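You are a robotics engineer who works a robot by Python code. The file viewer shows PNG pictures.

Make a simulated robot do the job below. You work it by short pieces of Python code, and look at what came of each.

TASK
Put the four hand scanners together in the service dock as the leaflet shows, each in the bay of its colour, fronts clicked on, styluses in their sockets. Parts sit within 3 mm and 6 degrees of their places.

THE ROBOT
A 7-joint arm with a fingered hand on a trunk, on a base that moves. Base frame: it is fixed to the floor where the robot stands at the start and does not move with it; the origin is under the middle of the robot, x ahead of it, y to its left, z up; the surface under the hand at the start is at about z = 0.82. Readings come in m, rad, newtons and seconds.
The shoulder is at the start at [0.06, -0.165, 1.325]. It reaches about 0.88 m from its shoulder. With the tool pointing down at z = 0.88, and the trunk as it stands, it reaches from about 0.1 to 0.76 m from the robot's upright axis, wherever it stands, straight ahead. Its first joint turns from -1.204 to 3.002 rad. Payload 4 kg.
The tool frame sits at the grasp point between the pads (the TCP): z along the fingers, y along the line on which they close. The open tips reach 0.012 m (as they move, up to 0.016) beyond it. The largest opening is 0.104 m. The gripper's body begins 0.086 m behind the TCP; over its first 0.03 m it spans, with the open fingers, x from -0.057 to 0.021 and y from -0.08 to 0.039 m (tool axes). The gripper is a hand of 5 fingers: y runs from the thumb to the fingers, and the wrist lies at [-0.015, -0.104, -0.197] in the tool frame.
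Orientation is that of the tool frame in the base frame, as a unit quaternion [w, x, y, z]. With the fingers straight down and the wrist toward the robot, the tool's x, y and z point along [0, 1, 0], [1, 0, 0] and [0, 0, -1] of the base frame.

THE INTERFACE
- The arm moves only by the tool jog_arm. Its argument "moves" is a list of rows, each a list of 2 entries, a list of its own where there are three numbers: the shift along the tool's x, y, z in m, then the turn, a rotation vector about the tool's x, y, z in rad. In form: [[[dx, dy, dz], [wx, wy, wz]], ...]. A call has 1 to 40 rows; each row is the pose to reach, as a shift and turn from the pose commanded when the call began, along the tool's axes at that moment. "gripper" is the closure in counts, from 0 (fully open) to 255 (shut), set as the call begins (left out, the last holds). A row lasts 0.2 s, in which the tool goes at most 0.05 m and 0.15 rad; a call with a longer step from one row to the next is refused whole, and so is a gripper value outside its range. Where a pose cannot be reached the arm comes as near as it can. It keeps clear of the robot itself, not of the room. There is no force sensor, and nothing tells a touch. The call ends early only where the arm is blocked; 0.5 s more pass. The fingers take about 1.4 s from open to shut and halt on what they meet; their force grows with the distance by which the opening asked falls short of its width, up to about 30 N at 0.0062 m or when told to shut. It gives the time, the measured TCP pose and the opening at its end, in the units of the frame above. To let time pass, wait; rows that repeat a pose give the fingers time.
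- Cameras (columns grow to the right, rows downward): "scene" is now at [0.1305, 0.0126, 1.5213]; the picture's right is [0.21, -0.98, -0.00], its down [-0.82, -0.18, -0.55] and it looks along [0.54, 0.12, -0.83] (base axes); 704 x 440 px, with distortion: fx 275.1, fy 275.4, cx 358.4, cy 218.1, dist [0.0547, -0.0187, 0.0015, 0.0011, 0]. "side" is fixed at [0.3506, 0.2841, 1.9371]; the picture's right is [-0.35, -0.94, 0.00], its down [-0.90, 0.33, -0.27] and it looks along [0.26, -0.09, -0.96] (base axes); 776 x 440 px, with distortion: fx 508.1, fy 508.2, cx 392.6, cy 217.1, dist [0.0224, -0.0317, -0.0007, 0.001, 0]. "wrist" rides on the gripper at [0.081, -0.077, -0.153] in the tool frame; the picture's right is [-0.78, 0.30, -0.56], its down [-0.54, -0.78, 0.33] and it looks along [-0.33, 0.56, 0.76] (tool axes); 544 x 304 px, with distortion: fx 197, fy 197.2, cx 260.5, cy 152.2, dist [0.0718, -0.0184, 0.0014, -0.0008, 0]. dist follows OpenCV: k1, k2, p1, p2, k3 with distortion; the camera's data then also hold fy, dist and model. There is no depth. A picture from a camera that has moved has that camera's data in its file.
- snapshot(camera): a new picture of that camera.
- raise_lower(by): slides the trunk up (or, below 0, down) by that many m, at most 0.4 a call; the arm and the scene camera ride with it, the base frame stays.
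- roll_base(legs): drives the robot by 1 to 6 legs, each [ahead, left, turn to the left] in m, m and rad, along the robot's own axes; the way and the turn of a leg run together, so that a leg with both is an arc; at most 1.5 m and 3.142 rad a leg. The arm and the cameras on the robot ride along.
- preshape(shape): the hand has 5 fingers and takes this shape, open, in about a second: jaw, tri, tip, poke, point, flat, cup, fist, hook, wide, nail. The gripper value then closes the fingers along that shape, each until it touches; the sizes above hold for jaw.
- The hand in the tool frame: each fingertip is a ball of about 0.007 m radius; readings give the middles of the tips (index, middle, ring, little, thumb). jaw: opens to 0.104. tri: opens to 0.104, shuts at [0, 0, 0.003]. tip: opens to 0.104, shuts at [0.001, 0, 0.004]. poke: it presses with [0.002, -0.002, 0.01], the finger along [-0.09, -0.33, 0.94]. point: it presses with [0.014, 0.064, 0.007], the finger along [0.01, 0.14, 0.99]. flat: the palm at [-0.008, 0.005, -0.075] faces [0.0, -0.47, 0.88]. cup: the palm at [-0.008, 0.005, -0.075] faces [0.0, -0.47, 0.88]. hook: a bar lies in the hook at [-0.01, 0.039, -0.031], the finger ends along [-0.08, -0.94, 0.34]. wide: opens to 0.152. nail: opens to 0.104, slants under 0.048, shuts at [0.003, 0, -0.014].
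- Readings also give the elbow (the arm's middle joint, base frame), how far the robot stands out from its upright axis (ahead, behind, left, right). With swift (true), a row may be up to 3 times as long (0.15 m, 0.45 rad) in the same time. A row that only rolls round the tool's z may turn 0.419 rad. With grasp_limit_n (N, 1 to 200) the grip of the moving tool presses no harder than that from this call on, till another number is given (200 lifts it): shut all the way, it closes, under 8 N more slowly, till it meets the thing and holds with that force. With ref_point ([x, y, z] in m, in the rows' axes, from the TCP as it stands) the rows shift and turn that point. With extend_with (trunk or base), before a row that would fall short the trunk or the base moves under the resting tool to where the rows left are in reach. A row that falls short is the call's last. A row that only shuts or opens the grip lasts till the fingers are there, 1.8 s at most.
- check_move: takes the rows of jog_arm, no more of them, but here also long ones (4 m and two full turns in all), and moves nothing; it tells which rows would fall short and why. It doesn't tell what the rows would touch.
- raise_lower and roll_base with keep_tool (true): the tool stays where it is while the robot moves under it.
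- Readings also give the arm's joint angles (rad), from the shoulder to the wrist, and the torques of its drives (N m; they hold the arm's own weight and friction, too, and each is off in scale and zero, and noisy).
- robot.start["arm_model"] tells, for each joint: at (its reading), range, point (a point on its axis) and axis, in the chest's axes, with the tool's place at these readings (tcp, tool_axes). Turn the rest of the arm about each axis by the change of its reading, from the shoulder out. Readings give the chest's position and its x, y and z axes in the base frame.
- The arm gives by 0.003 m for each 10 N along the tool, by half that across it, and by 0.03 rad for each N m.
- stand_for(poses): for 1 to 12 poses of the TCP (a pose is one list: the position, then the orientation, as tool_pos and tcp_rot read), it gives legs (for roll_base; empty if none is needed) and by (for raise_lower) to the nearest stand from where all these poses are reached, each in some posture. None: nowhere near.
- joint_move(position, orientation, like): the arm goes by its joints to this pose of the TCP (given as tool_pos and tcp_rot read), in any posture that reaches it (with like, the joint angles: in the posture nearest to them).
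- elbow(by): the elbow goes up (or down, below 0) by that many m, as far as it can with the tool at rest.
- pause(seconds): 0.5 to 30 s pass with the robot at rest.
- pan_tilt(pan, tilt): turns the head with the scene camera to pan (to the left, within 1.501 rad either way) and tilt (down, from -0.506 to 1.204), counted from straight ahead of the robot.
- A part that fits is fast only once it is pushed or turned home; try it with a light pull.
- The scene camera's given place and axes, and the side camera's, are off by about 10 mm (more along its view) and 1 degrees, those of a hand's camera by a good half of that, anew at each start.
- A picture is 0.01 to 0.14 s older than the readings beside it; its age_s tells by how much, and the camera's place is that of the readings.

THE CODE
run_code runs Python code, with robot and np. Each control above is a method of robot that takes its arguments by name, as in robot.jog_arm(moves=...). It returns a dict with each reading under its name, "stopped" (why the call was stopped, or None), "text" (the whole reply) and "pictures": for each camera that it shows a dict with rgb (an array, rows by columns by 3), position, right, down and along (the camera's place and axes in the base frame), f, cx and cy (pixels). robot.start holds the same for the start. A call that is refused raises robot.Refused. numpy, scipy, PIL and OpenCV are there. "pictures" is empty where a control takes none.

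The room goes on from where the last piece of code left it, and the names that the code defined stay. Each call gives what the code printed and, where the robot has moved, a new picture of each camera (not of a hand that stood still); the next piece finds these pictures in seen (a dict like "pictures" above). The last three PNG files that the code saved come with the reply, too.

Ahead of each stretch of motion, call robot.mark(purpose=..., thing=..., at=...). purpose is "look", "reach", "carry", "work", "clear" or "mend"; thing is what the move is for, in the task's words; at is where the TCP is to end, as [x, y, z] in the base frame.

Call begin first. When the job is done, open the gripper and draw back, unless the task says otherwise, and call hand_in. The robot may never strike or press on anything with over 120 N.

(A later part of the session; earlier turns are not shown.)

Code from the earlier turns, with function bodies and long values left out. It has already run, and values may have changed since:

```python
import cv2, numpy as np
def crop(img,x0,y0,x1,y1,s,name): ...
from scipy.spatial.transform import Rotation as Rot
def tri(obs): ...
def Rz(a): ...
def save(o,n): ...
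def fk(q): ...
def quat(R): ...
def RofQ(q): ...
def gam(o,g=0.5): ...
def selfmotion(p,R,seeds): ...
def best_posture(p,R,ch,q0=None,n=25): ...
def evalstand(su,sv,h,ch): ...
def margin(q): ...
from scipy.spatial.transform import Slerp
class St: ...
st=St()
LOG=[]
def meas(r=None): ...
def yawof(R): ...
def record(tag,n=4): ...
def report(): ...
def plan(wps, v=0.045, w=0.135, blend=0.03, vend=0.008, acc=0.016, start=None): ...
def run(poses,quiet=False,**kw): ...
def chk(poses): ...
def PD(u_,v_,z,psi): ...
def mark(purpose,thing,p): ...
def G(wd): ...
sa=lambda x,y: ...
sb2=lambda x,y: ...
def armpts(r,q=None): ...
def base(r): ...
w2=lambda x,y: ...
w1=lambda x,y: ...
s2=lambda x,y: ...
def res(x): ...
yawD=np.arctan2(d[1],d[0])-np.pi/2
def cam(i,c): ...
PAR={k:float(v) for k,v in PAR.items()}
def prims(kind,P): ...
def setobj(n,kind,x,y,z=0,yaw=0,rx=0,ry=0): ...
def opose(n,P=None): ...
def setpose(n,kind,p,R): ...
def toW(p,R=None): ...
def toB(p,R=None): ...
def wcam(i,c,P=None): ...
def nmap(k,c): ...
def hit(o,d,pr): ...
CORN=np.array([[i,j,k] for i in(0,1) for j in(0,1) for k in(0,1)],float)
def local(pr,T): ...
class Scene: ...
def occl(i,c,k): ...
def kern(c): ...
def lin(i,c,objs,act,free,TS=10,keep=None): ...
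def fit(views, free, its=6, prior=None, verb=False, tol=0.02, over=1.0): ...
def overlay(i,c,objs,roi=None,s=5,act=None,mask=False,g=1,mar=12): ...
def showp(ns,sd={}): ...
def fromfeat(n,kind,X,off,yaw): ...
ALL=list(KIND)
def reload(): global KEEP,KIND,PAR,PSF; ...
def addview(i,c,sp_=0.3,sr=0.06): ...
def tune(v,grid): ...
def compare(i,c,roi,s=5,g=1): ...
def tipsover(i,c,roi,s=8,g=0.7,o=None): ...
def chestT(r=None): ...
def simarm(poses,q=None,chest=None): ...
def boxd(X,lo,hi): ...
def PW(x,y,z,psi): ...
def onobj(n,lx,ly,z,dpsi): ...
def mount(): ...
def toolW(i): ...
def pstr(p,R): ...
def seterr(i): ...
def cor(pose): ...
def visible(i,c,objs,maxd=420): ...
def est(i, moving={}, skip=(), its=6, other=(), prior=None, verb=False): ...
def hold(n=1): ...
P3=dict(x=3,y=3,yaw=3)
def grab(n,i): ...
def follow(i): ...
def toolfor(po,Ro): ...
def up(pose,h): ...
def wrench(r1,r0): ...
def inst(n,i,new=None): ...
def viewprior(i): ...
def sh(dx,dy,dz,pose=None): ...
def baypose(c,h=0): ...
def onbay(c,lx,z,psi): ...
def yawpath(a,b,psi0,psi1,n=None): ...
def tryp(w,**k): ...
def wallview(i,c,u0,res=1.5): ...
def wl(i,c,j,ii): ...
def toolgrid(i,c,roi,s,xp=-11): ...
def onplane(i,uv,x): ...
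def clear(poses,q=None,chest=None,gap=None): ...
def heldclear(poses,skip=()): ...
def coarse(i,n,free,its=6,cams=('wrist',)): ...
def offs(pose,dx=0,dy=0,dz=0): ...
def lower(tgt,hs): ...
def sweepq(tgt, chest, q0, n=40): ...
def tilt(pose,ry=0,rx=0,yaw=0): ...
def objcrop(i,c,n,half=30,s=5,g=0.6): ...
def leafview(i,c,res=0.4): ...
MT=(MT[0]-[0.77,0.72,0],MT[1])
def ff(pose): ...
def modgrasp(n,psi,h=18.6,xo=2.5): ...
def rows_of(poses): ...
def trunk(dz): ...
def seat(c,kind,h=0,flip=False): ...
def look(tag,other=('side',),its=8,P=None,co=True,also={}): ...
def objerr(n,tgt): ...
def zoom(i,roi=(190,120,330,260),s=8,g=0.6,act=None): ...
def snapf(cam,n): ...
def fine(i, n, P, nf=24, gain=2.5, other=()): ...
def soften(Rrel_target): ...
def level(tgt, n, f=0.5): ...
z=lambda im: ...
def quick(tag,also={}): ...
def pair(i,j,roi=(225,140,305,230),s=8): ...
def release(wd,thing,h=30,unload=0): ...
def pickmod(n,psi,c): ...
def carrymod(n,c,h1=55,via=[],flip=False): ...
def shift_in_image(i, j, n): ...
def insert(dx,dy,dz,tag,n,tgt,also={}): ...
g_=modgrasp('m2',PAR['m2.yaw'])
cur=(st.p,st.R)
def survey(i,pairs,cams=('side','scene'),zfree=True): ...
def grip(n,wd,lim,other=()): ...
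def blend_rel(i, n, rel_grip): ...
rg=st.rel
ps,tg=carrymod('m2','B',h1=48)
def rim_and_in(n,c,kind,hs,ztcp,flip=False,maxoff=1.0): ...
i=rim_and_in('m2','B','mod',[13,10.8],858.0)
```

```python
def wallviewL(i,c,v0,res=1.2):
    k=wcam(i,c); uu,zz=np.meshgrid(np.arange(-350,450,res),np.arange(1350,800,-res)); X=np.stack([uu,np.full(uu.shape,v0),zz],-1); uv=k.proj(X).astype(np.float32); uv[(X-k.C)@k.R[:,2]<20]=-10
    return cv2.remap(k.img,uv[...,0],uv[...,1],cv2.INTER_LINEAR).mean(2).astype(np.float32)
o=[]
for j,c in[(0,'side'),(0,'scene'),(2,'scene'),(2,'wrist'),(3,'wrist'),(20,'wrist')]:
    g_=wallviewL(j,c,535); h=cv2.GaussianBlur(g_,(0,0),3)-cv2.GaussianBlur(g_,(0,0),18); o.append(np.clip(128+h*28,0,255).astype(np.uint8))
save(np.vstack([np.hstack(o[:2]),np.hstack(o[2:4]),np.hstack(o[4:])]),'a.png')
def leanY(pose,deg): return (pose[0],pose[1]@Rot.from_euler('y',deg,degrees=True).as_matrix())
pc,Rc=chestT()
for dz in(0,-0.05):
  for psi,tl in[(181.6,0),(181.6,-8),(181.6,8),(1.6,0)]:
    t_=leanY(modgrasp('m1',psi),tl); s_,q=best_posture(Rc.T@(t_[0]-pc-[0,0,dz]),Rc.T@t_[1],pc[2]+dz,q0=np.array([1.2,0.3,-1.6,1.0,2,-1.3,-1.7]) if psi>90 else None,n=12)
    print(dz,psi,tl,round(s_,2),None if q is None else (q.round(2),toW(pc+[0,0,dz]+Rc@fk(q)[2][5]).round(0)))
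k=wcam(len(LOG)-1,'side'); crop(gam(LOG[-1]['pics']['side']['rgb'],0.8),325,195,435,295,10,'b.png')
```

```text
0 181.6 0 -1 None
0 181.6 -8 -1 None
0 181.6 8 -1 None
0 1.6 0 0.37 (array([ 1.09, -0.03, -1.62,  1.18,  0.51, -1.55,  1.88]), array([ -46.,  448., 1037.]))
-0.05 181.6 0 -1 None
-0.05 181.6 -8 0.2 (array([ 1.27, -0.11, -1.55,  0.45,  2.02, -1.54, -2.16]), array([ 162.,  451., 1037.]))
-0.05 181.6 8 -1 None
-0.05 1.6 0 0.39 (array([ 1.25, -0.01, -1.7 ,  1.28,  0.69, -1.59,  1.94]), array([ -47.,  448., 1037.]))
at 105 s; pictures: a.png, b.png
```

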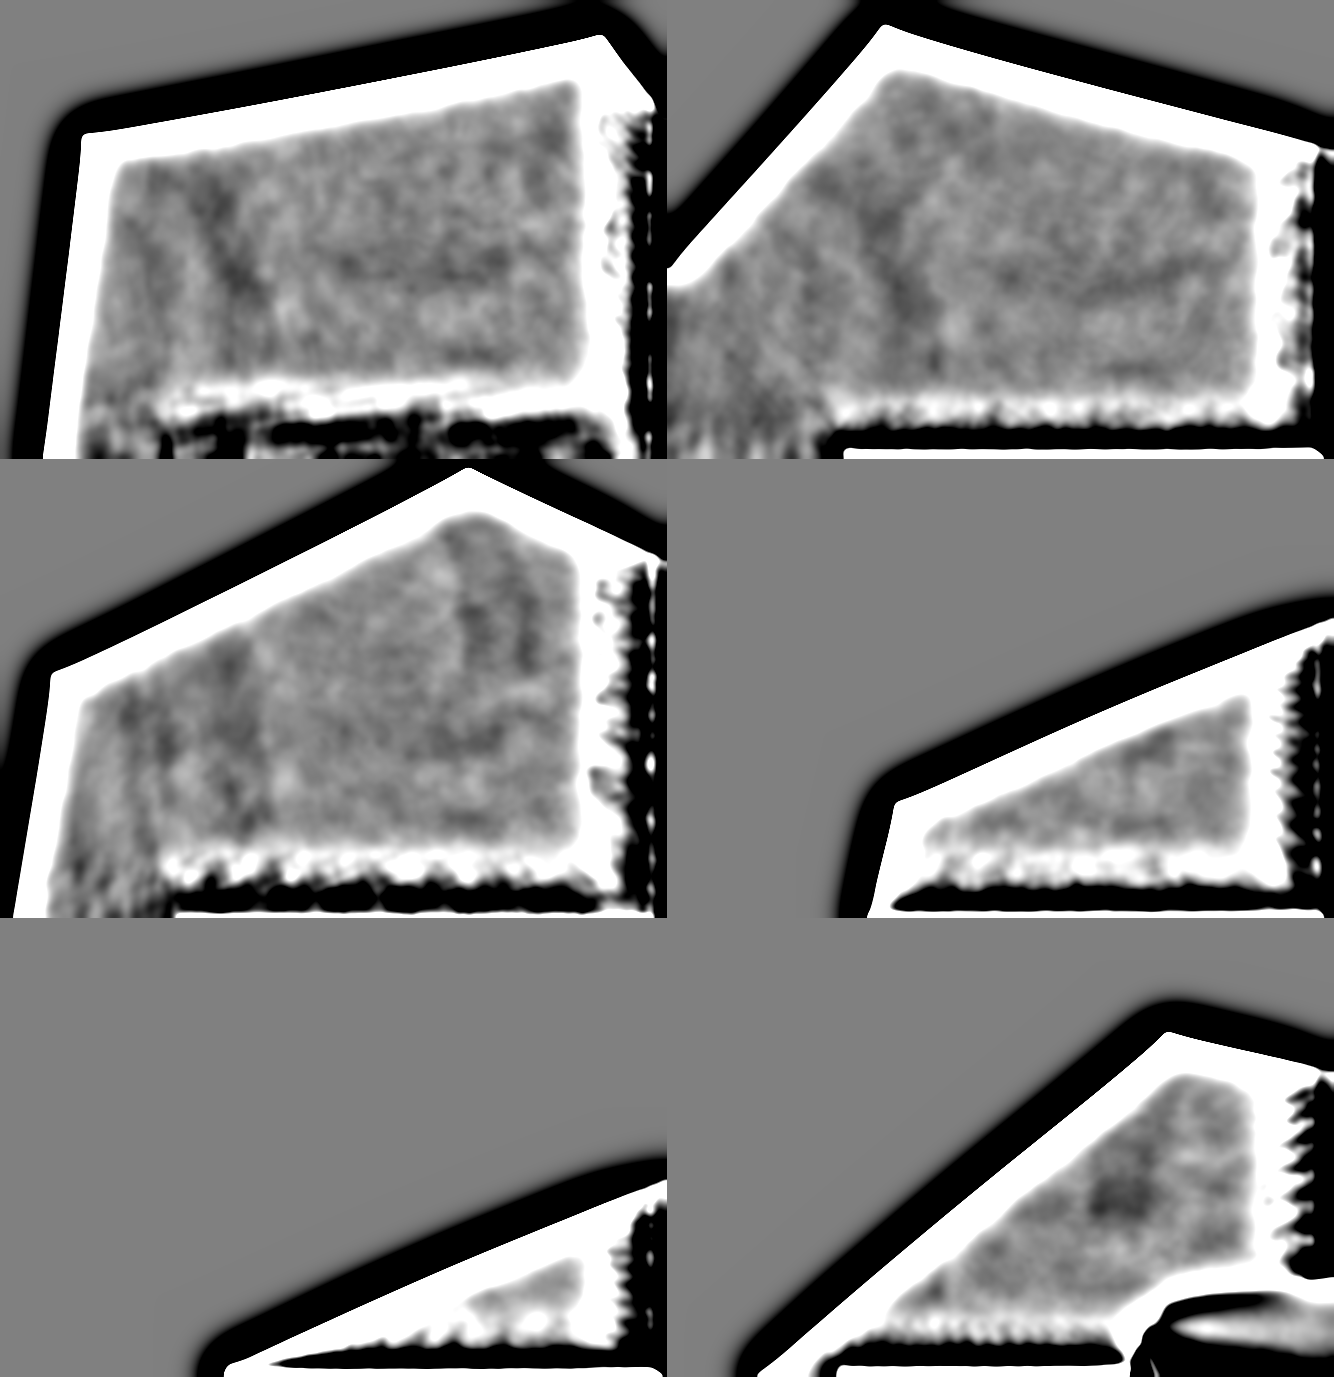

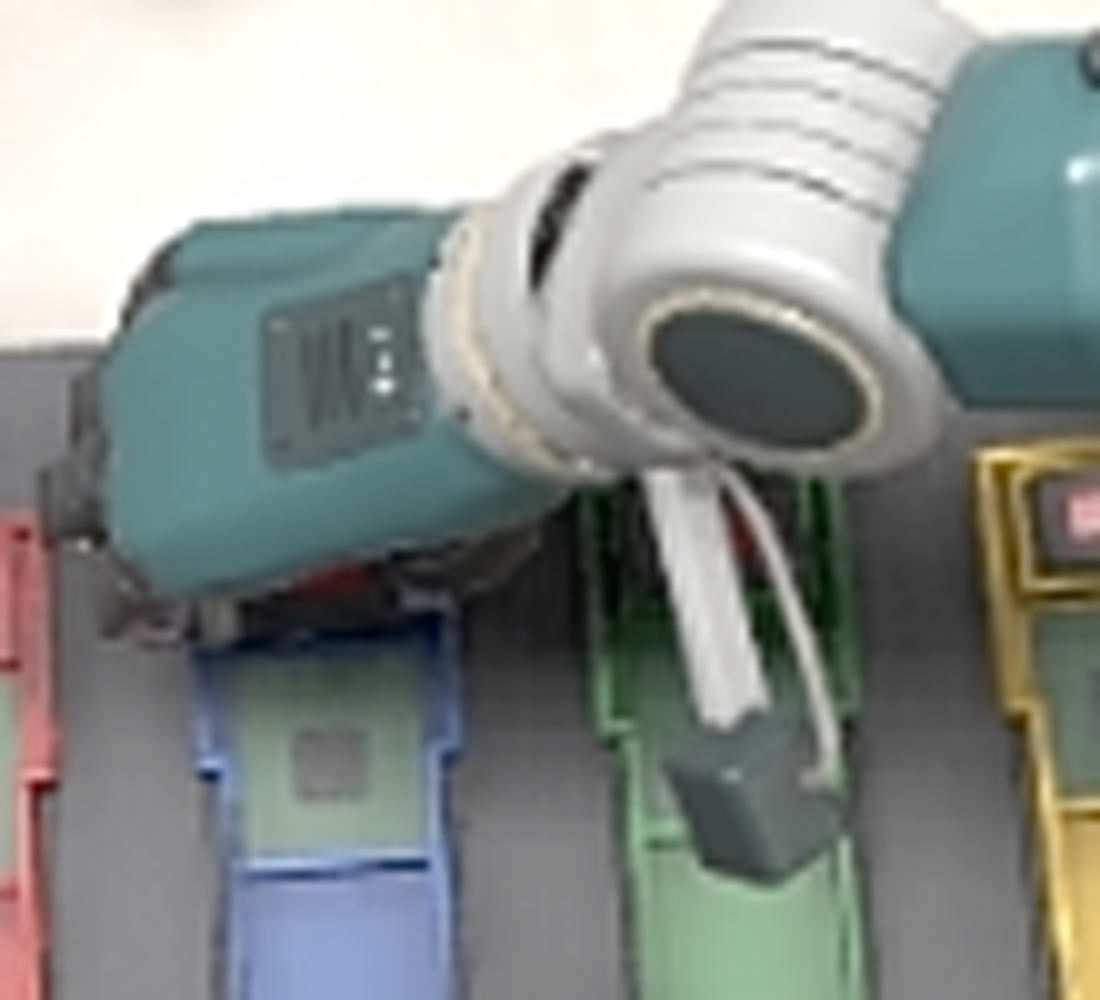

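```python
def camcorn(c0=(0,0,-12),h=(13,13,12)):
    return (np.array(c0)+(CORN*2-1)*np.array(h))@MT[1].T+MT[0]
o=[]
for j,c in[(0,'side'),(0,'scene'),(2,'scene'),(len(LOG)-1,'side'),(11,'side'),(11,'scene'),(23,'side'),(2,'side')]:
    k=wcam(j,c); p,R=toolW(j); uv=k.proj(camcorn()@R.T+p); cx,cy=uv.mean(0).astype(int); x0,y0=cx-22,cy-22
    im=cv2.resize(gam(k.img,0.7)[y0:y0+44,x0:x0+44],None,fx=8,fy=8,interpolation=cv2.INTER_CUBIC); q=((uv-[x0,y0]+.5)*8-.5).round().astype(int)
    for a in range(8):
        for b in range(a):
            if abs(CORN[a]-CORN[b]).sum()==1: cv2.line(im,tuple(map(int,q[a])),tuple(map(int,q[b])),(255,0,255),1)
    o.append(im)
save(np.vstack([np.hstack(o[:4]),np.hstack(o[4:])]),'a.png'); print(camcorn().round(0))
for psi,tl in[(13,5),(14,6),(12,4)]:
    g_=leanY(modgrasp('m1',psi,18.8,-1.1),tl); p,R=toW(*g_); print(psi,tl,p.round(1),(camcorn()@R.T+p)[:,1].max().round(1))
```

```text
[[ 111.  -87. -165.]
 [ 103.  -73. -147.]
 [  97. -107. -157.]
 [  89.  -94. -138.]
 [  91.  -79. -180.]
 [  83.  -66. -161.]
 [  77.  -99. -171.]
 [  68.  -86. -153.]]
13 5 [ 57.8 462.5 839.8] 536.4
14 6 [ 57.8 462.5 839.8] 531.6
12 4 [ 57.8 462.5 839.8] 541.2
at 105 s; pictures: a.png
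```

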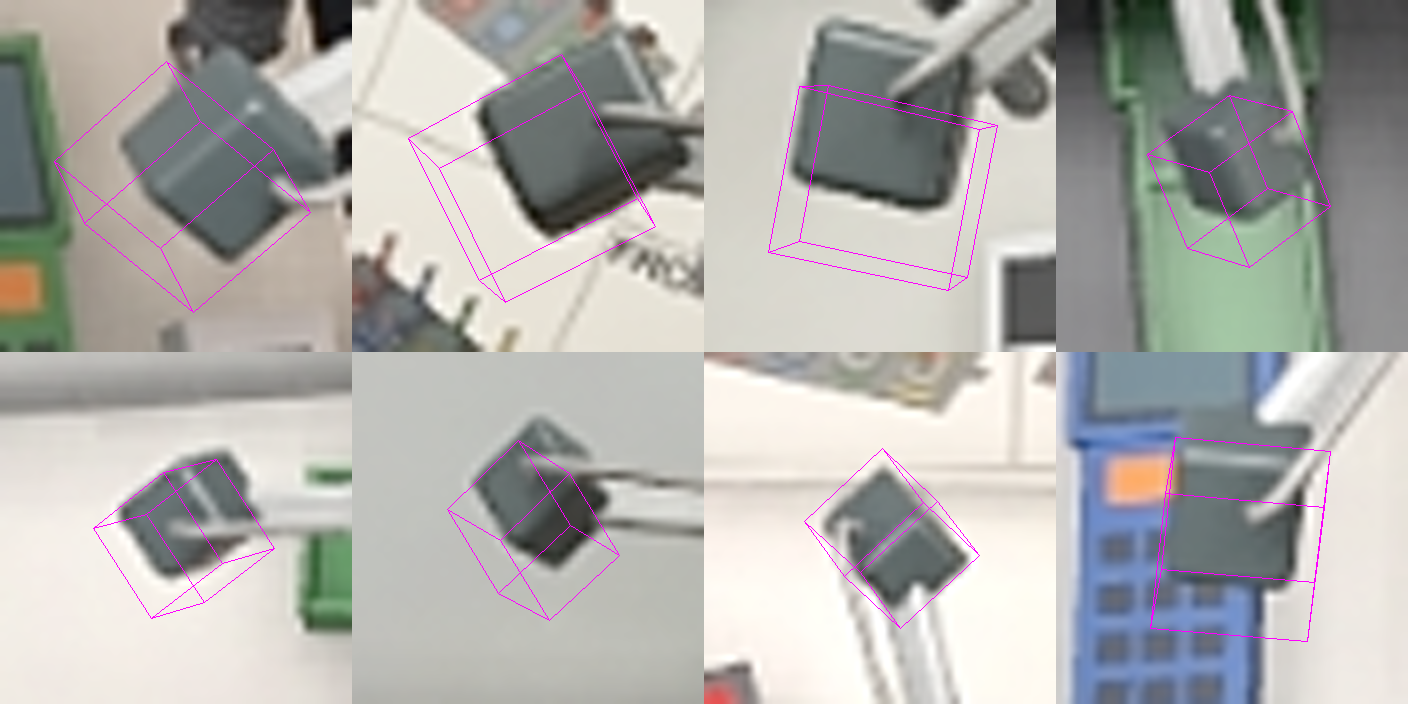

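```python
g_=leanY(modgrasp('m1',11,18.8,-0.4),4); cur=(st.p,st.R)
release(0.048,'scan module',unload=0.5); setpose('m2','mod',*seat('B','mod',1.5))
ps=tryp([up(cur,30),PW(52,260,890,45),ff(sh(0,-14,48,g_)),ff(sh(0,-2,24,g_))],blend=0.025)
print('cam v max',max((camcorn((-4,-8,-6),(11,11,10))@toW(*q)[1].T+toW(*q)[0])[:,1].max() for q in ps))
mark('reach','scan module',g_[0]); run(ps); i=record('hover m1'); est(i,{'m1':P3}); seterr(i); print(Rz(-yawD)@st.ep*1000)
```

```text
sim ok True q_end [ 0.78  0.03 -1.14  1.39  0.07 -1.58  1.46] margin 0.26 maxstep 0.46 elbow [ -19.   94. 1030.] {'wallL': (-17, 'cam')}
14 every row is in reach

cam v max 545.0902739020225
t=110.4 stopped None | dock [ 59.9 462.2 865. ] yaw 11.01 err mm [ 3.   1.6 -0.1] rot err deg [0.2  0.1  0.01] gap 0.0485
  q [0.784, 0.04, -1.148, 1.401, 0.084, -1.581, 1.473] tau [14.26, -4.57, 2.8, 5.24, -0.88, 0.24, -0.06] elbow [-0.015  0.093  1.033]
fit [7.1] step 0.02 view corr [-0.41 -0.59  0.05 -0.13  0.   -0.21] | tool [ 59.3  461.09 865.39] yaw 10.77 tilt [4.12 1.02]
m1       x 57.87(0.17) y 462.51(0.17) z 0.00 yaw 1.60(0.46) rx 0.00 ry 0.00
[2.45893976 0.53582581 0.28617174]
at 110 s; pictures: scene, wrist, side
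```

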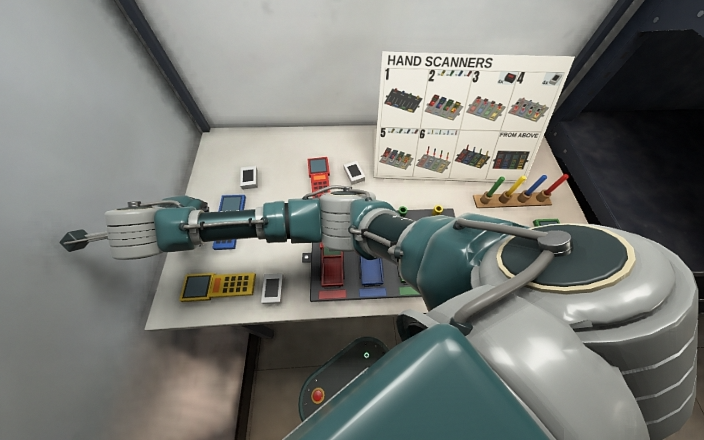

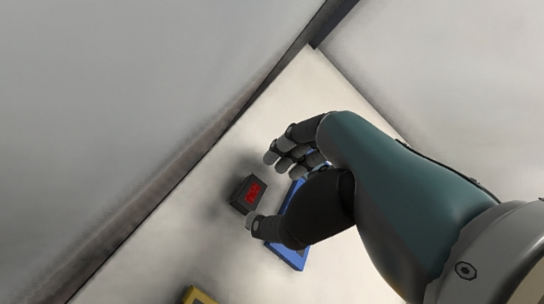

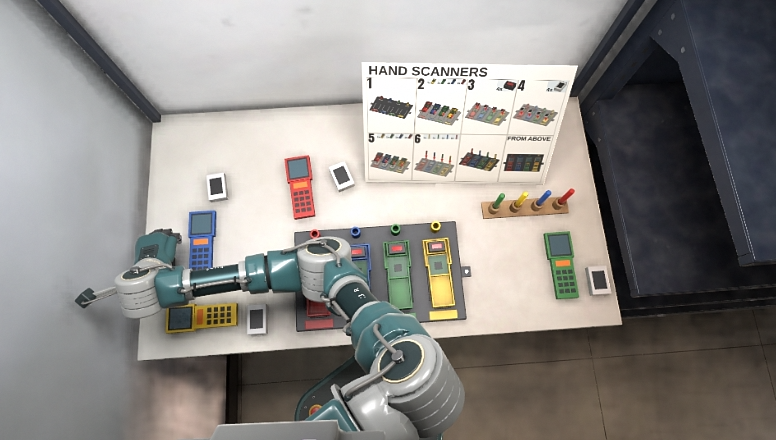

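```python
a=cv2.resize(gam(LOG[i]['pics']['side']['rgb'],0.8)[275:325,60:110],None,fx=12,fy=12,interpolation=cv2.INTER_CUBIC); b=cv2.resize(gam(LOG[i]['pics']['scene']['rgb'],0.8)[215:265,45:95],None,fx=12,fy=12,interpolation=cv2.INTER_CUBIC); save(np.hstack([a,b]),'a.png')
X,r_=tri([(wcam(i,'side'),np.array([75.5,299.5])),(wcam(i,'scene'),np.array([59.5,242.5]))]); p,R=toolW(i); print(X.round(0),r_,((X-p)@R).round(0)); wrench(st.r,LOG[i-1]['r'])
```

```text
[ -41.  533. 1045.] [array([-0.5,  0.6]), array([ 0.9, -0.5])] [ 102.  -86. -172.]
F [  8.5 -39.5 -12.6] M [8.62 1.44 4.68] | F only [  9.6   4.4 -21.4]
at 110 s; pictures: a.png
```

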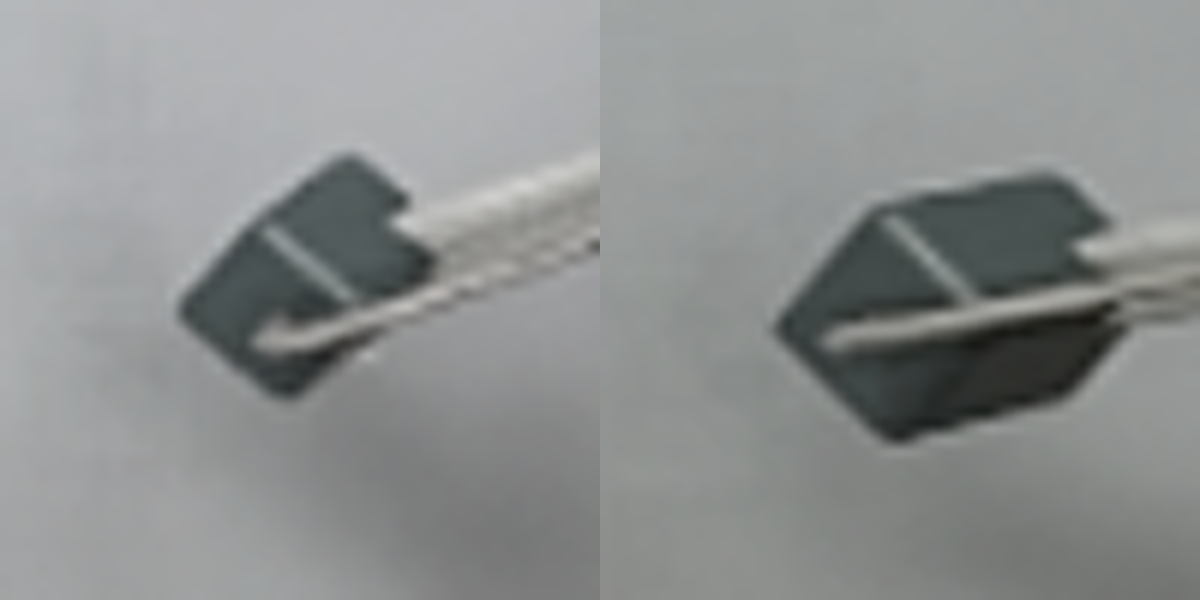

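```python
g_=leanY(modgrasp('m1',11,18.8,-0.4),4)
run(plan([cor(g_)],vend=0.004,acc=0.006))
r=run(hold(1),gripper=G(0.028),grasp_limit_n=10); print(r['fingertips']); i=record('grip m1',6); addview(i,'wrist')
for it in range(2): coarse(i,'m1',dict(x=3,y=3,yaw=10))
est(i,{'m1':dict(x=3,y=3,yaw=8)},its=8); grab('m1',i); seterr(i); rg=st.rel
save(tipsover(i,'wrist',(200,110,340,270),s=8,o=overlay(i,'wrist',ALL,roi=(200,110,340,270),s=8,g=0.6)),'a.png')
ps,tg=carrymod('m1','R',h1=45,via=[PW(55,330,895,45)],flip=False); print(pstr(*toW(*tg)))
```

```text
t=111.5 stopped None | dock [ 57.4 461.7 839.3] yaw 11.01 err mm [ 1.9  0.1 -0.2] rot err deg [ 0.4   0.38 -0.22] gap 0.0485
  q [0.752, 0.03, -1.164, 1.349, 0.056, -1.524, 1.491] tau [13.33, -5.45, 2.19, 5.25, -1.03, 0.22, 0.0] elbow [-0.022  0.093  1.027]
t=112.6 stopped None | dock [ 57.4 461.7 839.5] yaw 11.01 err mm [ 1.9  0.1 -0. ] rot err deg [ 0.4   0.38 -0.22] gap 0.0336
  q [0.752, 0.03, -1.164, 1.351, 0.056, -1.524, 1.491] tau [13.59, -4.98, 2.45, 4.89, -0.99, 0.24, -0.02] elbow [-0.022  0.093  1.027]
[[0.0057, 0.0238, 0.0036], [-0.0107, 0.0224, 0.0047], [-0.0269, 0.0202, 0.0004], [-0.0431, 0.0211, -0.0125], [0.0004, -0.0244, 0.0032]]
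fit [6.9] step 0.02 view corr [ 0.35 -0.54 -0.33 -0.11 -0.07 -0.1 ] | tool [ 56.89 461.2  839.45] yaw 10.76 tilt [4.01 0.88]
m1       x 56.71(0.28) y 461.76(0.19) z 0.00 yaw 5.30(0.80) rx 0.00 ry 0.00
in hand [-0.74 -0.04 18.44] [84.56 -0.51 -4.08]
sim ok True q_end [ 0.75  1.24 -1.29  2.03  1.47 -0.65 -0.47] margin 0.39 maxstep 0.31 elbow [  24. -258. 1179.] {'wallL': (-18, 'cam')}
16 every row is in reach

held {'dock': 18.8, 'bR': 7.3}
[ 55.49 135.7  852.43] yaw 95.38 tilt [-0.5   4.07]
at 113 s; pictures: scene, wrist, side, a.png
```

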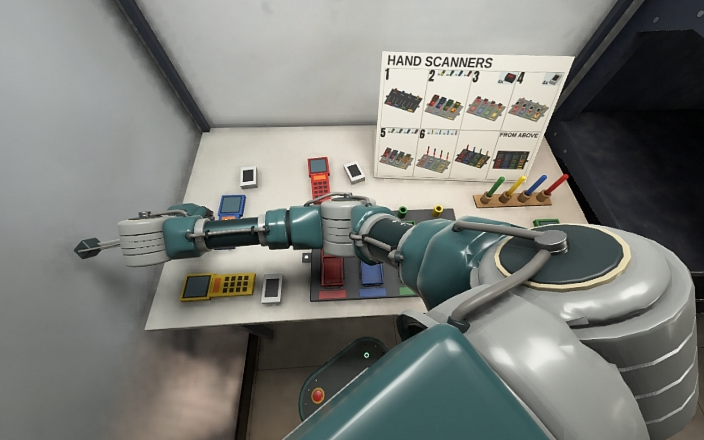

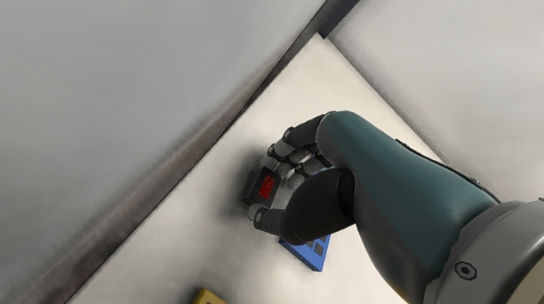

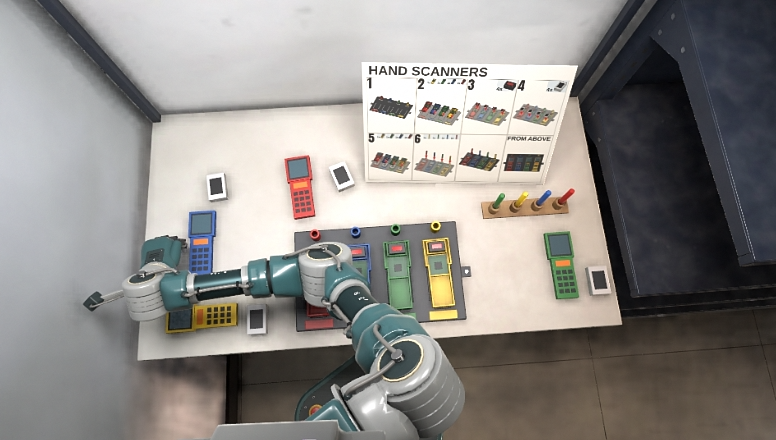

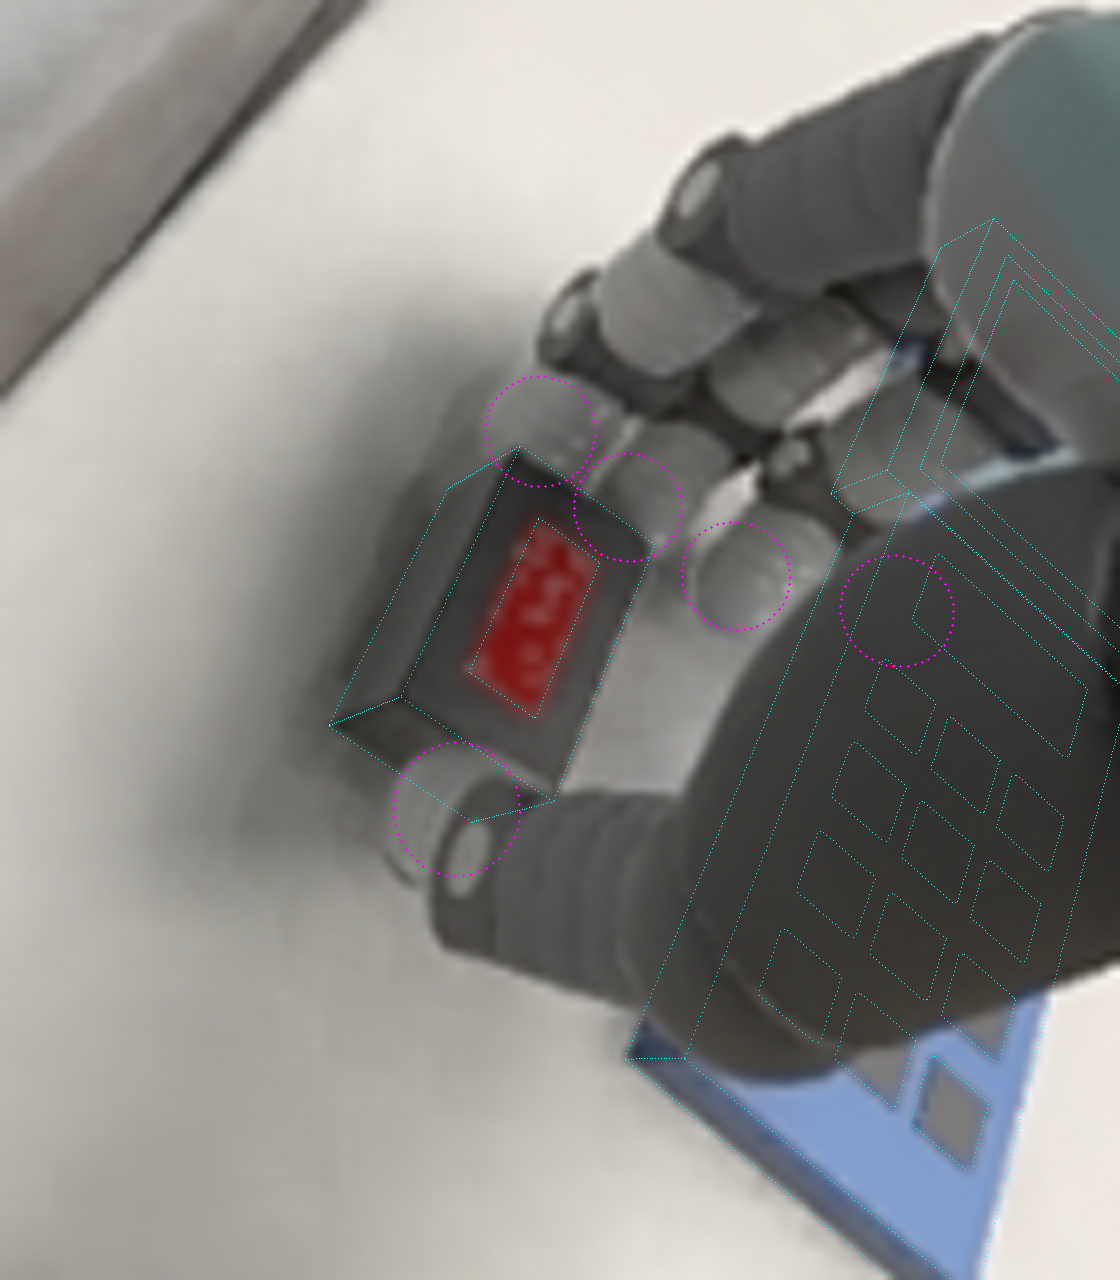

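```python
cur=(st.p,st.R)
ps=plan([sh(0,-8,45,cur),PW(55,330,895,45),ff(up(tg,42)),ff(up(tg,16))],blend=0.025,acc=0.013,vend=0.006); heldclear(ps)
mark('carry','scan module',tg[0]); run(ps); i=quick('over pocket R',also={'bR':dict(x=1,y=1,yaw=1)})
coarse(i,'m1',dict(x=1,y=1,yaw=4)); showp(['m1'])
save(fine(i,'m1',dict(x=1.5,y=1.2,z=0.4,yaw=4,rx=2,ry=1.5)),'a.png'); shift_in_image(i-1,i,'m1'); objerr('m1',seat('R','mod')); save(pair(i-1,i),'b.png')
```

```text
held {'dock': 18.8, 'bR': 7.3}
t=116.2 stopped None | dock [ 58.1 134.6 869.1] yaw 94.98 err mm [ 3.4 -0.5 -0.6] rot err deg [ 0.21  0.31 -0.4 ] gap 0.0328
  q [0.737, 1.236, -1.281, 2.037, 1.443, -0.656, -0.44] tau [7.33, 6.65, 4.36, 3.09, 0.05, 0.67, 0.01] elbow [ 0.029 -0.26   1.176]
fit [7.3] step 0.04 view corr [-0.15  0.22  2.11 -0.02 -0.16 -0.07] | tool [ 56.24 135.68 869.24] yaw 94.96 tilt [-0.21  4.19]
bR       x -2.21(0.03) y 135.11(0.02) z 10.00 yaw -0.08(0.03) rx 0.00 ry 0.00
arm err [ 1.55  0.58 -0.5 ]
m1       x 55.66 y 135.25 z 29.60 yaw 90.14 rx 0.12 ry -0.26
[8.5]
m1       x 55.44(0.23) y 135.91(0.45) z 29.80(0.38) yaw 90.38(0.75) rx 0.40(0.80) ry -0.08(1.11)
in hand [-0.57  0.26 18.44] [85.43 -0.26 -3.8 ]
image shift px [-0.  -0.3] tool xy [0.1  0.27]
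m1 off target [ 0.75  0.88 17.  ] rot xyz [0.08 0.4  0.46]
at 116 s; pictures: scene, wrist, side, a.png, b.png
```

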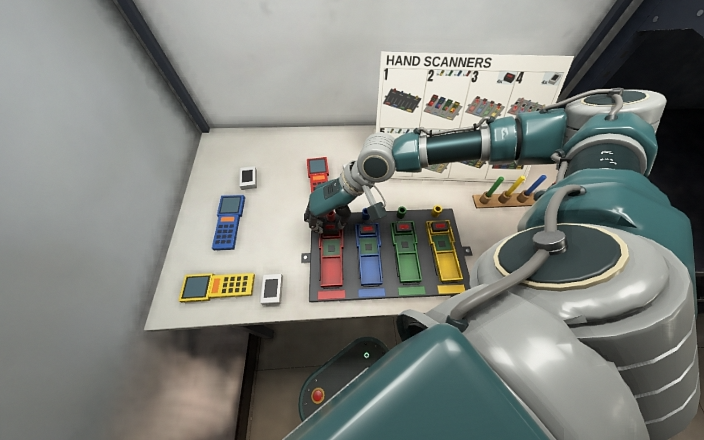

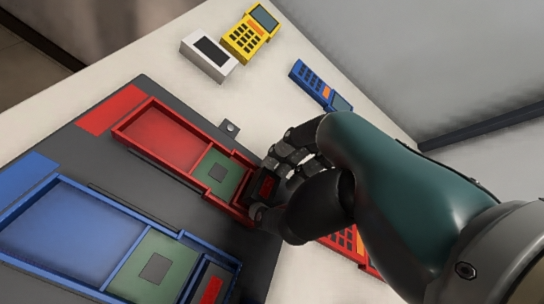

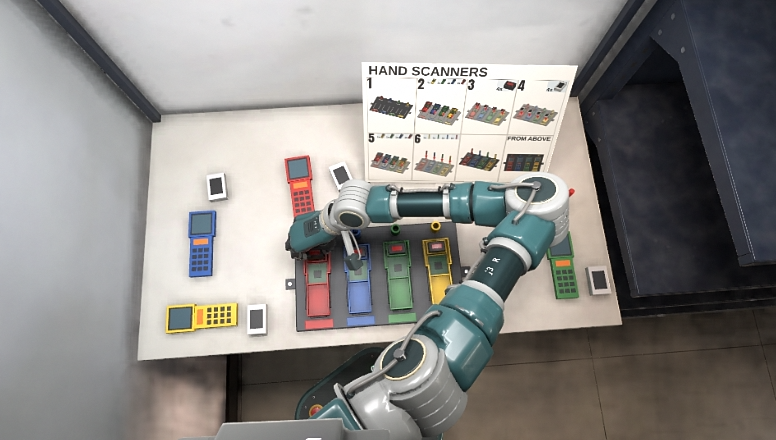

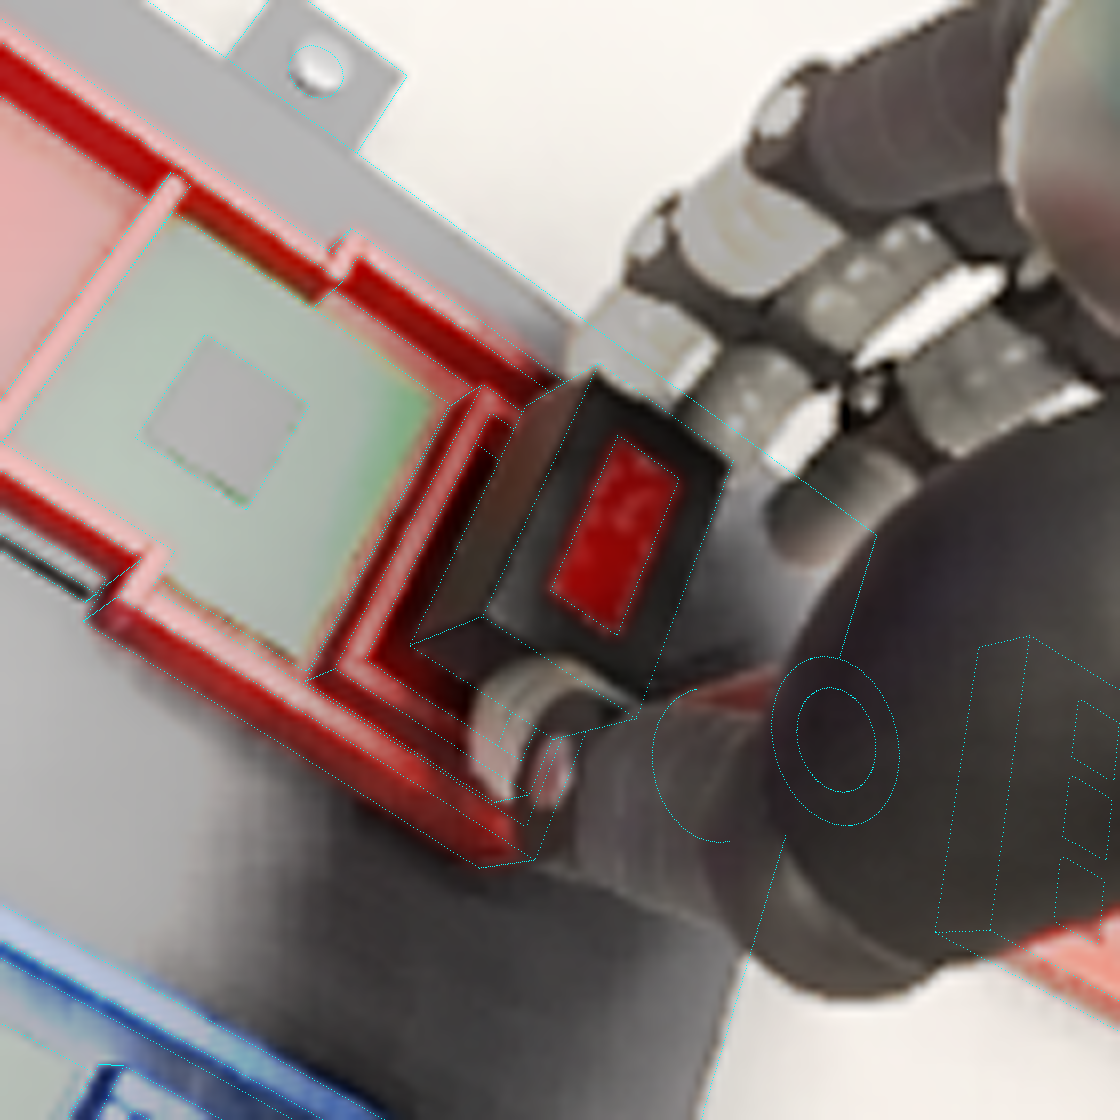

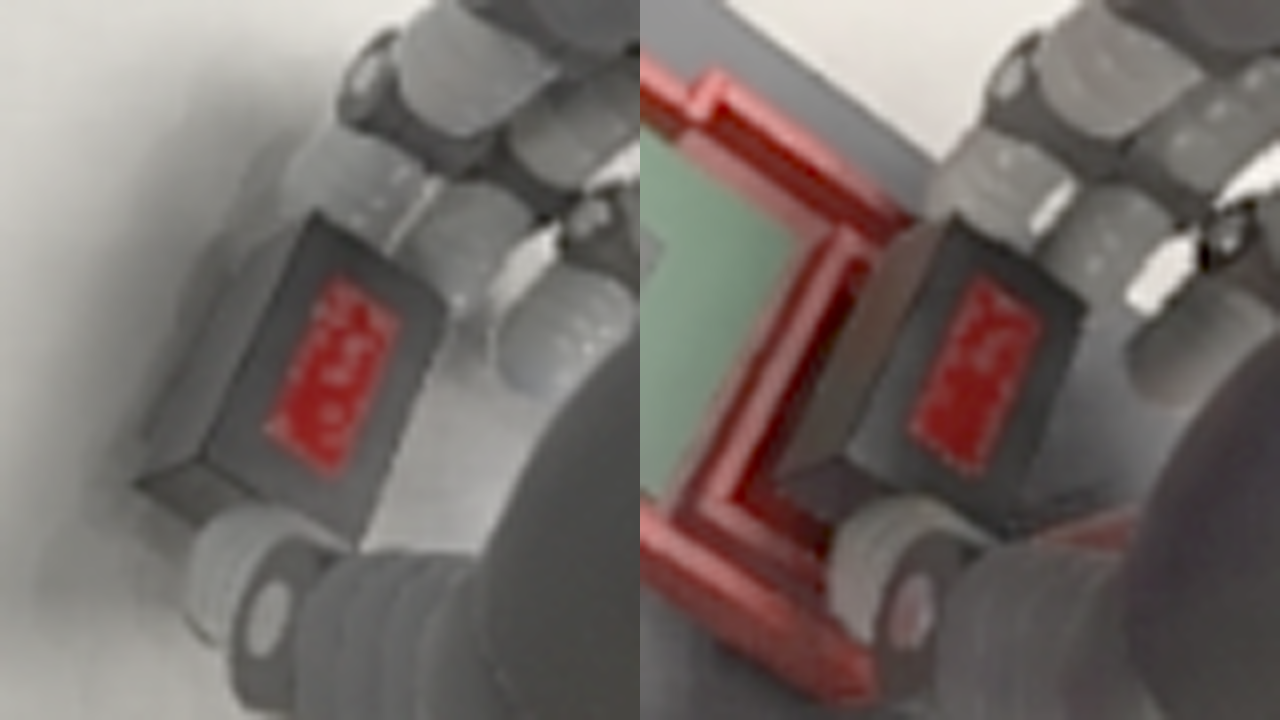

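```python
print(st.held, toolW(i))
mark('carry','scan module',toolfor(*seat('R','mod'))[0])
i=rim_and_in('m1','R','mod',[13,10.8],858.5)
```

```text
m1 (array([ 56.23909321, 135.67508541, 869.23639811]), array([[-0.99357287, -0.08640974, -0.07311851],
       [-0.08637561,  0.99625601, -0.00363471],
       [ 0.07315883,  0.00270431, -0.99731664]]))
t=116.9 stopped None | dock [ 56.  134.4 864.1] yaw 94.98 err mm [2.1 0.2 0.6] rot err deg [ 0.25  0.51 -0.05] gap 0.0328
  q [0.728, 1.23, -1.285, 2.028, 1.436, -0.646, -0.443] tau [7.44, 6.49, 4.17, 2.81, 0.08, 0.75, -0.04] elbow [ 0.027 -0.256  1.176]
fit [7.5] step 0.05 view corr [-0.67  1.33  0.48 -0.07 -0.1   0.05] | tool [ 55.64 134.85 864.02] yaw 94.94 tilt [-0.25  4.2 ]
arm err [1.76 0.62 0.48]
image shift px [0.01 0.01] tool xy [-0.02 -0.  ]
m1 off target [ 0.16  0.04 11.78] rot xyz [0.04 0.41 0.44]
t=117.9 stopped None | dock [ 56.2 134.4 858. ] yaw 94.98 err mm [ 2.5  0.2 -0. ] rot err deg [ 0.25  0.51 -0.05] gap 0.0317
  q [0.719, 1.225, -1.29, 2.019, 1.433, -0.635, -0.45] tau [7.46, 7.47, 4.03, 3.0, 0.03, 0.51, 0.0] elbow [ 0.026 -0.259  1.173]
fit [8.0] step 0.09 view corr [-0.5   0.6   1.12  0.03 -0.25  0.  ] | tool [ 55.16 134.38 858.29] yaw 94.94 tilt [-0.22  4.15]
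arm err [1.41 0.19 0.27]
went down 5.7 of 5.5
image shift px [-0.19  0.32] tool xy [ 0.09 -0.4 ]
m1 off target [-0.31 -0.42  6.04] rot xyz [0.07 0.36 0.44]
F [ 1.4  2.4 -1.9] M [0.01 0.37 0.26] | F only [ 0.3  2.  -1.7]
at 118 s; pictures: scene, wrist, side, a.png
```

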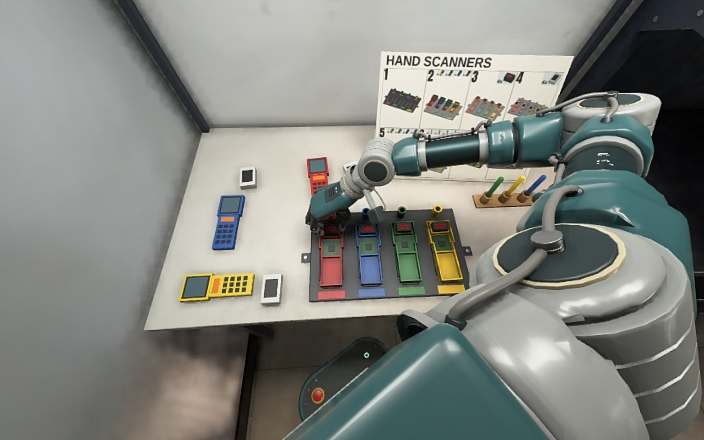

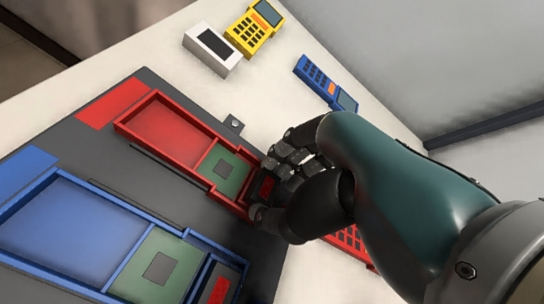

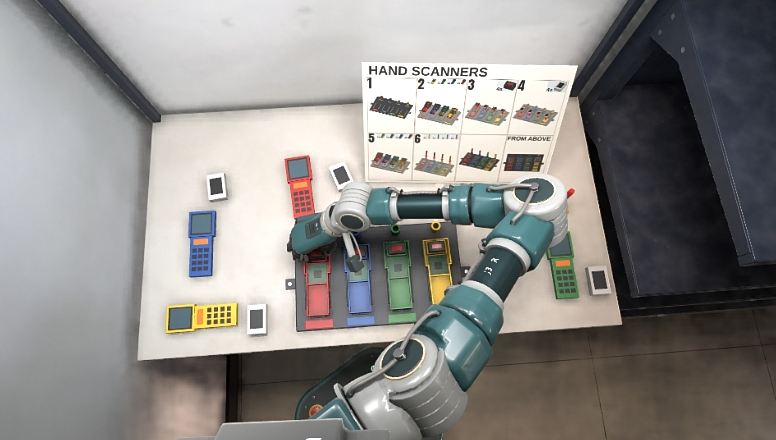

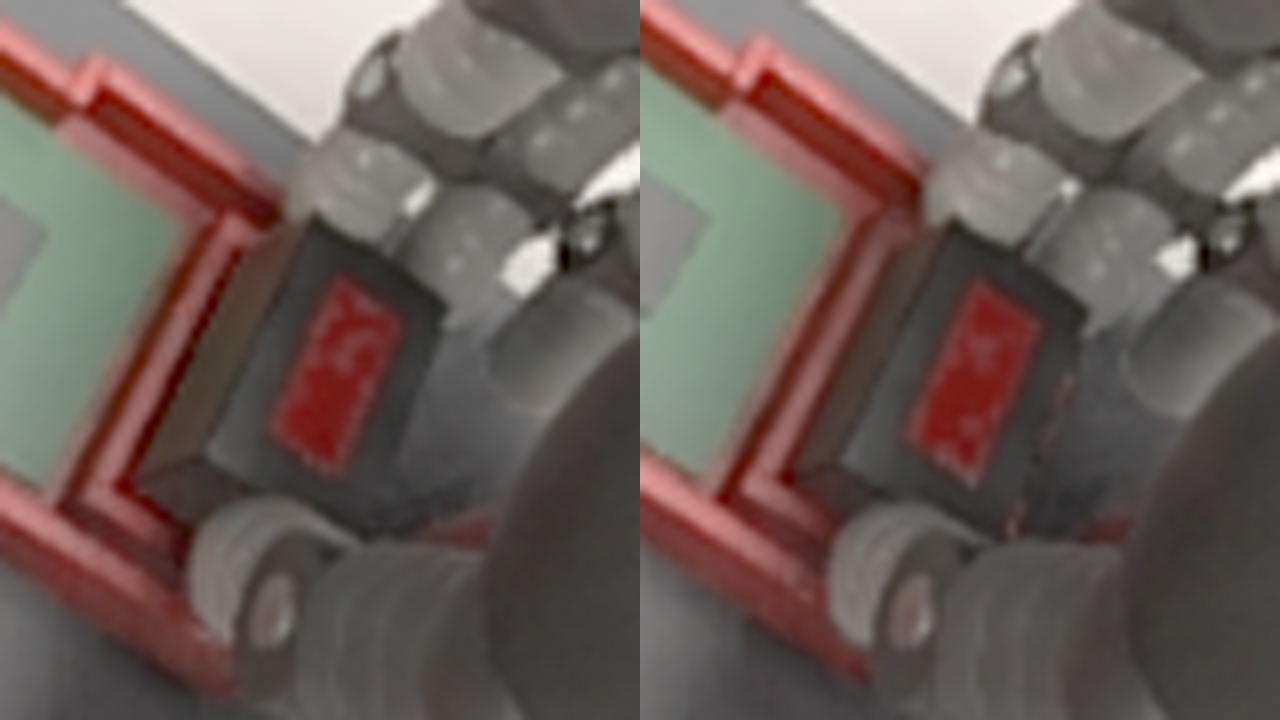

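```python
def batgrasp(n,psi,h=18.8,xo=-12): return modgrasp(n,psi,h,xo)
g_=batgrasp('a2',PAR['a2.yaw']+90)
print(toW(*g_)[0])
cur=(st.p,st.R)
held=st.held; st.held=None
ps=tryp([up(cur,32),ff(up(g_,55)),ff(up(g_,24))],blend=0.03,acc=0.014,vend=0.006)
st.held=held
print({k:round(PAR[k],1) for k in PAR if k.split('.')[0] in('a1','a2','a3','a4','bR','bB','bG','bY')})
```

```text
[-62.24991745 267.68846819 839.80321404]
sim ok True q_end [ 0.68  0.78 -1.33  2.19  0.61 -0.98  0.39] margin 0.26 maxstep 0.21 elbow [  38. -146. 1071.] {}
9 every row is in reach

{'bR.x': -2.2, 'bR.y': 135.1, 'bR.z': 10.0, 'bR.yaw': -0.1, 'bR.rx': 0, 'bR.ry': 0, 'bY.x': -1.9, 'bY.y': -133.1, 'bY.z': 10.0, 'bY.yaw': 1.4, 'bY.rx': 0, 'bY.ry': 0, 'bB.x': -2.5, 'bB.y': 45.6, 'bB.z': 9.8, 'bB.yaw': 0.2, 'bB.rx': 0, 'bB.ry': 0, 'bG.x': -0.6, 'bG.y': -43.0, 'bG.z': 9.9, 'bG.yaw': 0.5, 'bG.rx': 0, 'bG.ry': 0, 'a1.x': 234.1, 'a1.y': 360.8, 'a1.z': 0.0, 'a1.yaw': 6.8, 'a1.rx': 0.0, 'a1.ry': 0.0, 'a2.x': -74.2, 'a2.y': 267.7, 'a2.z': 0.0, 'a2.yaw': 0.0, 'a2.rx': 0.0, 'a2.ry': 0.0, 'a3.x': 241.6, 'a3.y': 72.1, 'a3.z': 0.0, 'a3.yaw': 20.1, 'a3.rx': 0.0, 'a3.ry': 0.0, 'a4.x': -43.4, 'a4.y': -482.2, 'a4.z': 0.0, 'a4.yaw': 0.1, 'a4.rx': 0.0, 'a4.ry': 0.0}
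at 118 s; pictures: scene, wrist, side
```

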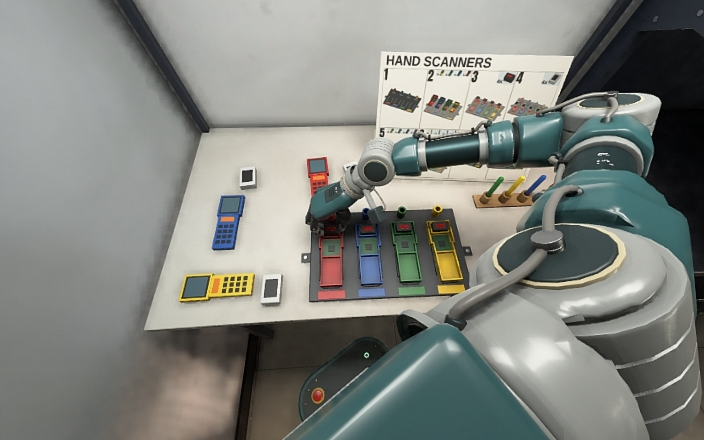

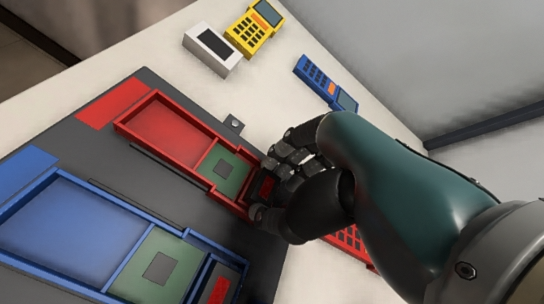

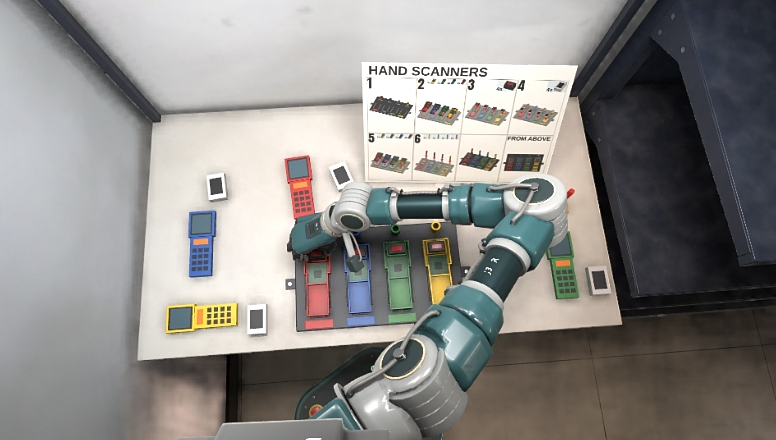

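```python
release(0.052,'scan module',unload=0.5)
setpose('m1','mod',*seat('R','mod',1.5))
g_=batgrasp('a2',90); cur=(st.p,st.R)
mark('reach','battery',g_[0])
run(plan([up(cur,32),ff(up(g_,55)),ff(up(g_,24))],blend=0.03,acc=0.014,vend=0.006))
i=look('over a2',also={'a2':P3}); showp(['a2'],{})
survey(i,[('m1','R','mod'),('m2','B','mod'),('m3','G','mod'),('m4','Y','mod')])
save(overlay(i,'wrist') if False else zoom(i),'a.png') if False else None
```

```text
t=121.4 stopped None | dock [-60.5 267.7 864.6] yaw 89.68 err mm [ 2.6  0.6 -0.5] rot err deg [-0.13  0.1  -0.32] gap 0.0517
  q [0.675, 0.78, -1.319, 2.196, 0.602, -0.984, 0.394] tau [8.59, 1.81, 3.43, 4.77, -0.4, 0.79, -0.05] elbow [ 0.038 -0.146  1.07 ]
fit [8.5] step 0.05 view corr [ 1.46 -0.63  0.56  0.07  0.08  0.14] | tool [-60.67 267.1  865.47] yaw 89.78 tilt [0.15 0.22]
a2       x -74.06(0.06) y 267.27(0.07) z 0.00 yaw 0.12(0.17) rx 0.00 ry 0.00
arm err [2.38 0.02 0.36] [ 0.15  0.22 -0.22]
a2       x -74.06 y 267.27 z 0.00 yaw 0.12 rx 0.00 ry 0.00
[8.2, 5.7]
m1 R [0.  0.  1.5] yaw -0.00 sd z 3.00
m2 B [0.  0.  1.5] yaw 0.00 sd z 3.00
m3 G [-0.93 -0.9   2.03] yaw 0.65 sd z 3.00
m4 Y [-0.44 -0.43  0.51] yaw -0.40 sd z 2.38
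at 121 s; pictures: scene, wrist, side
```

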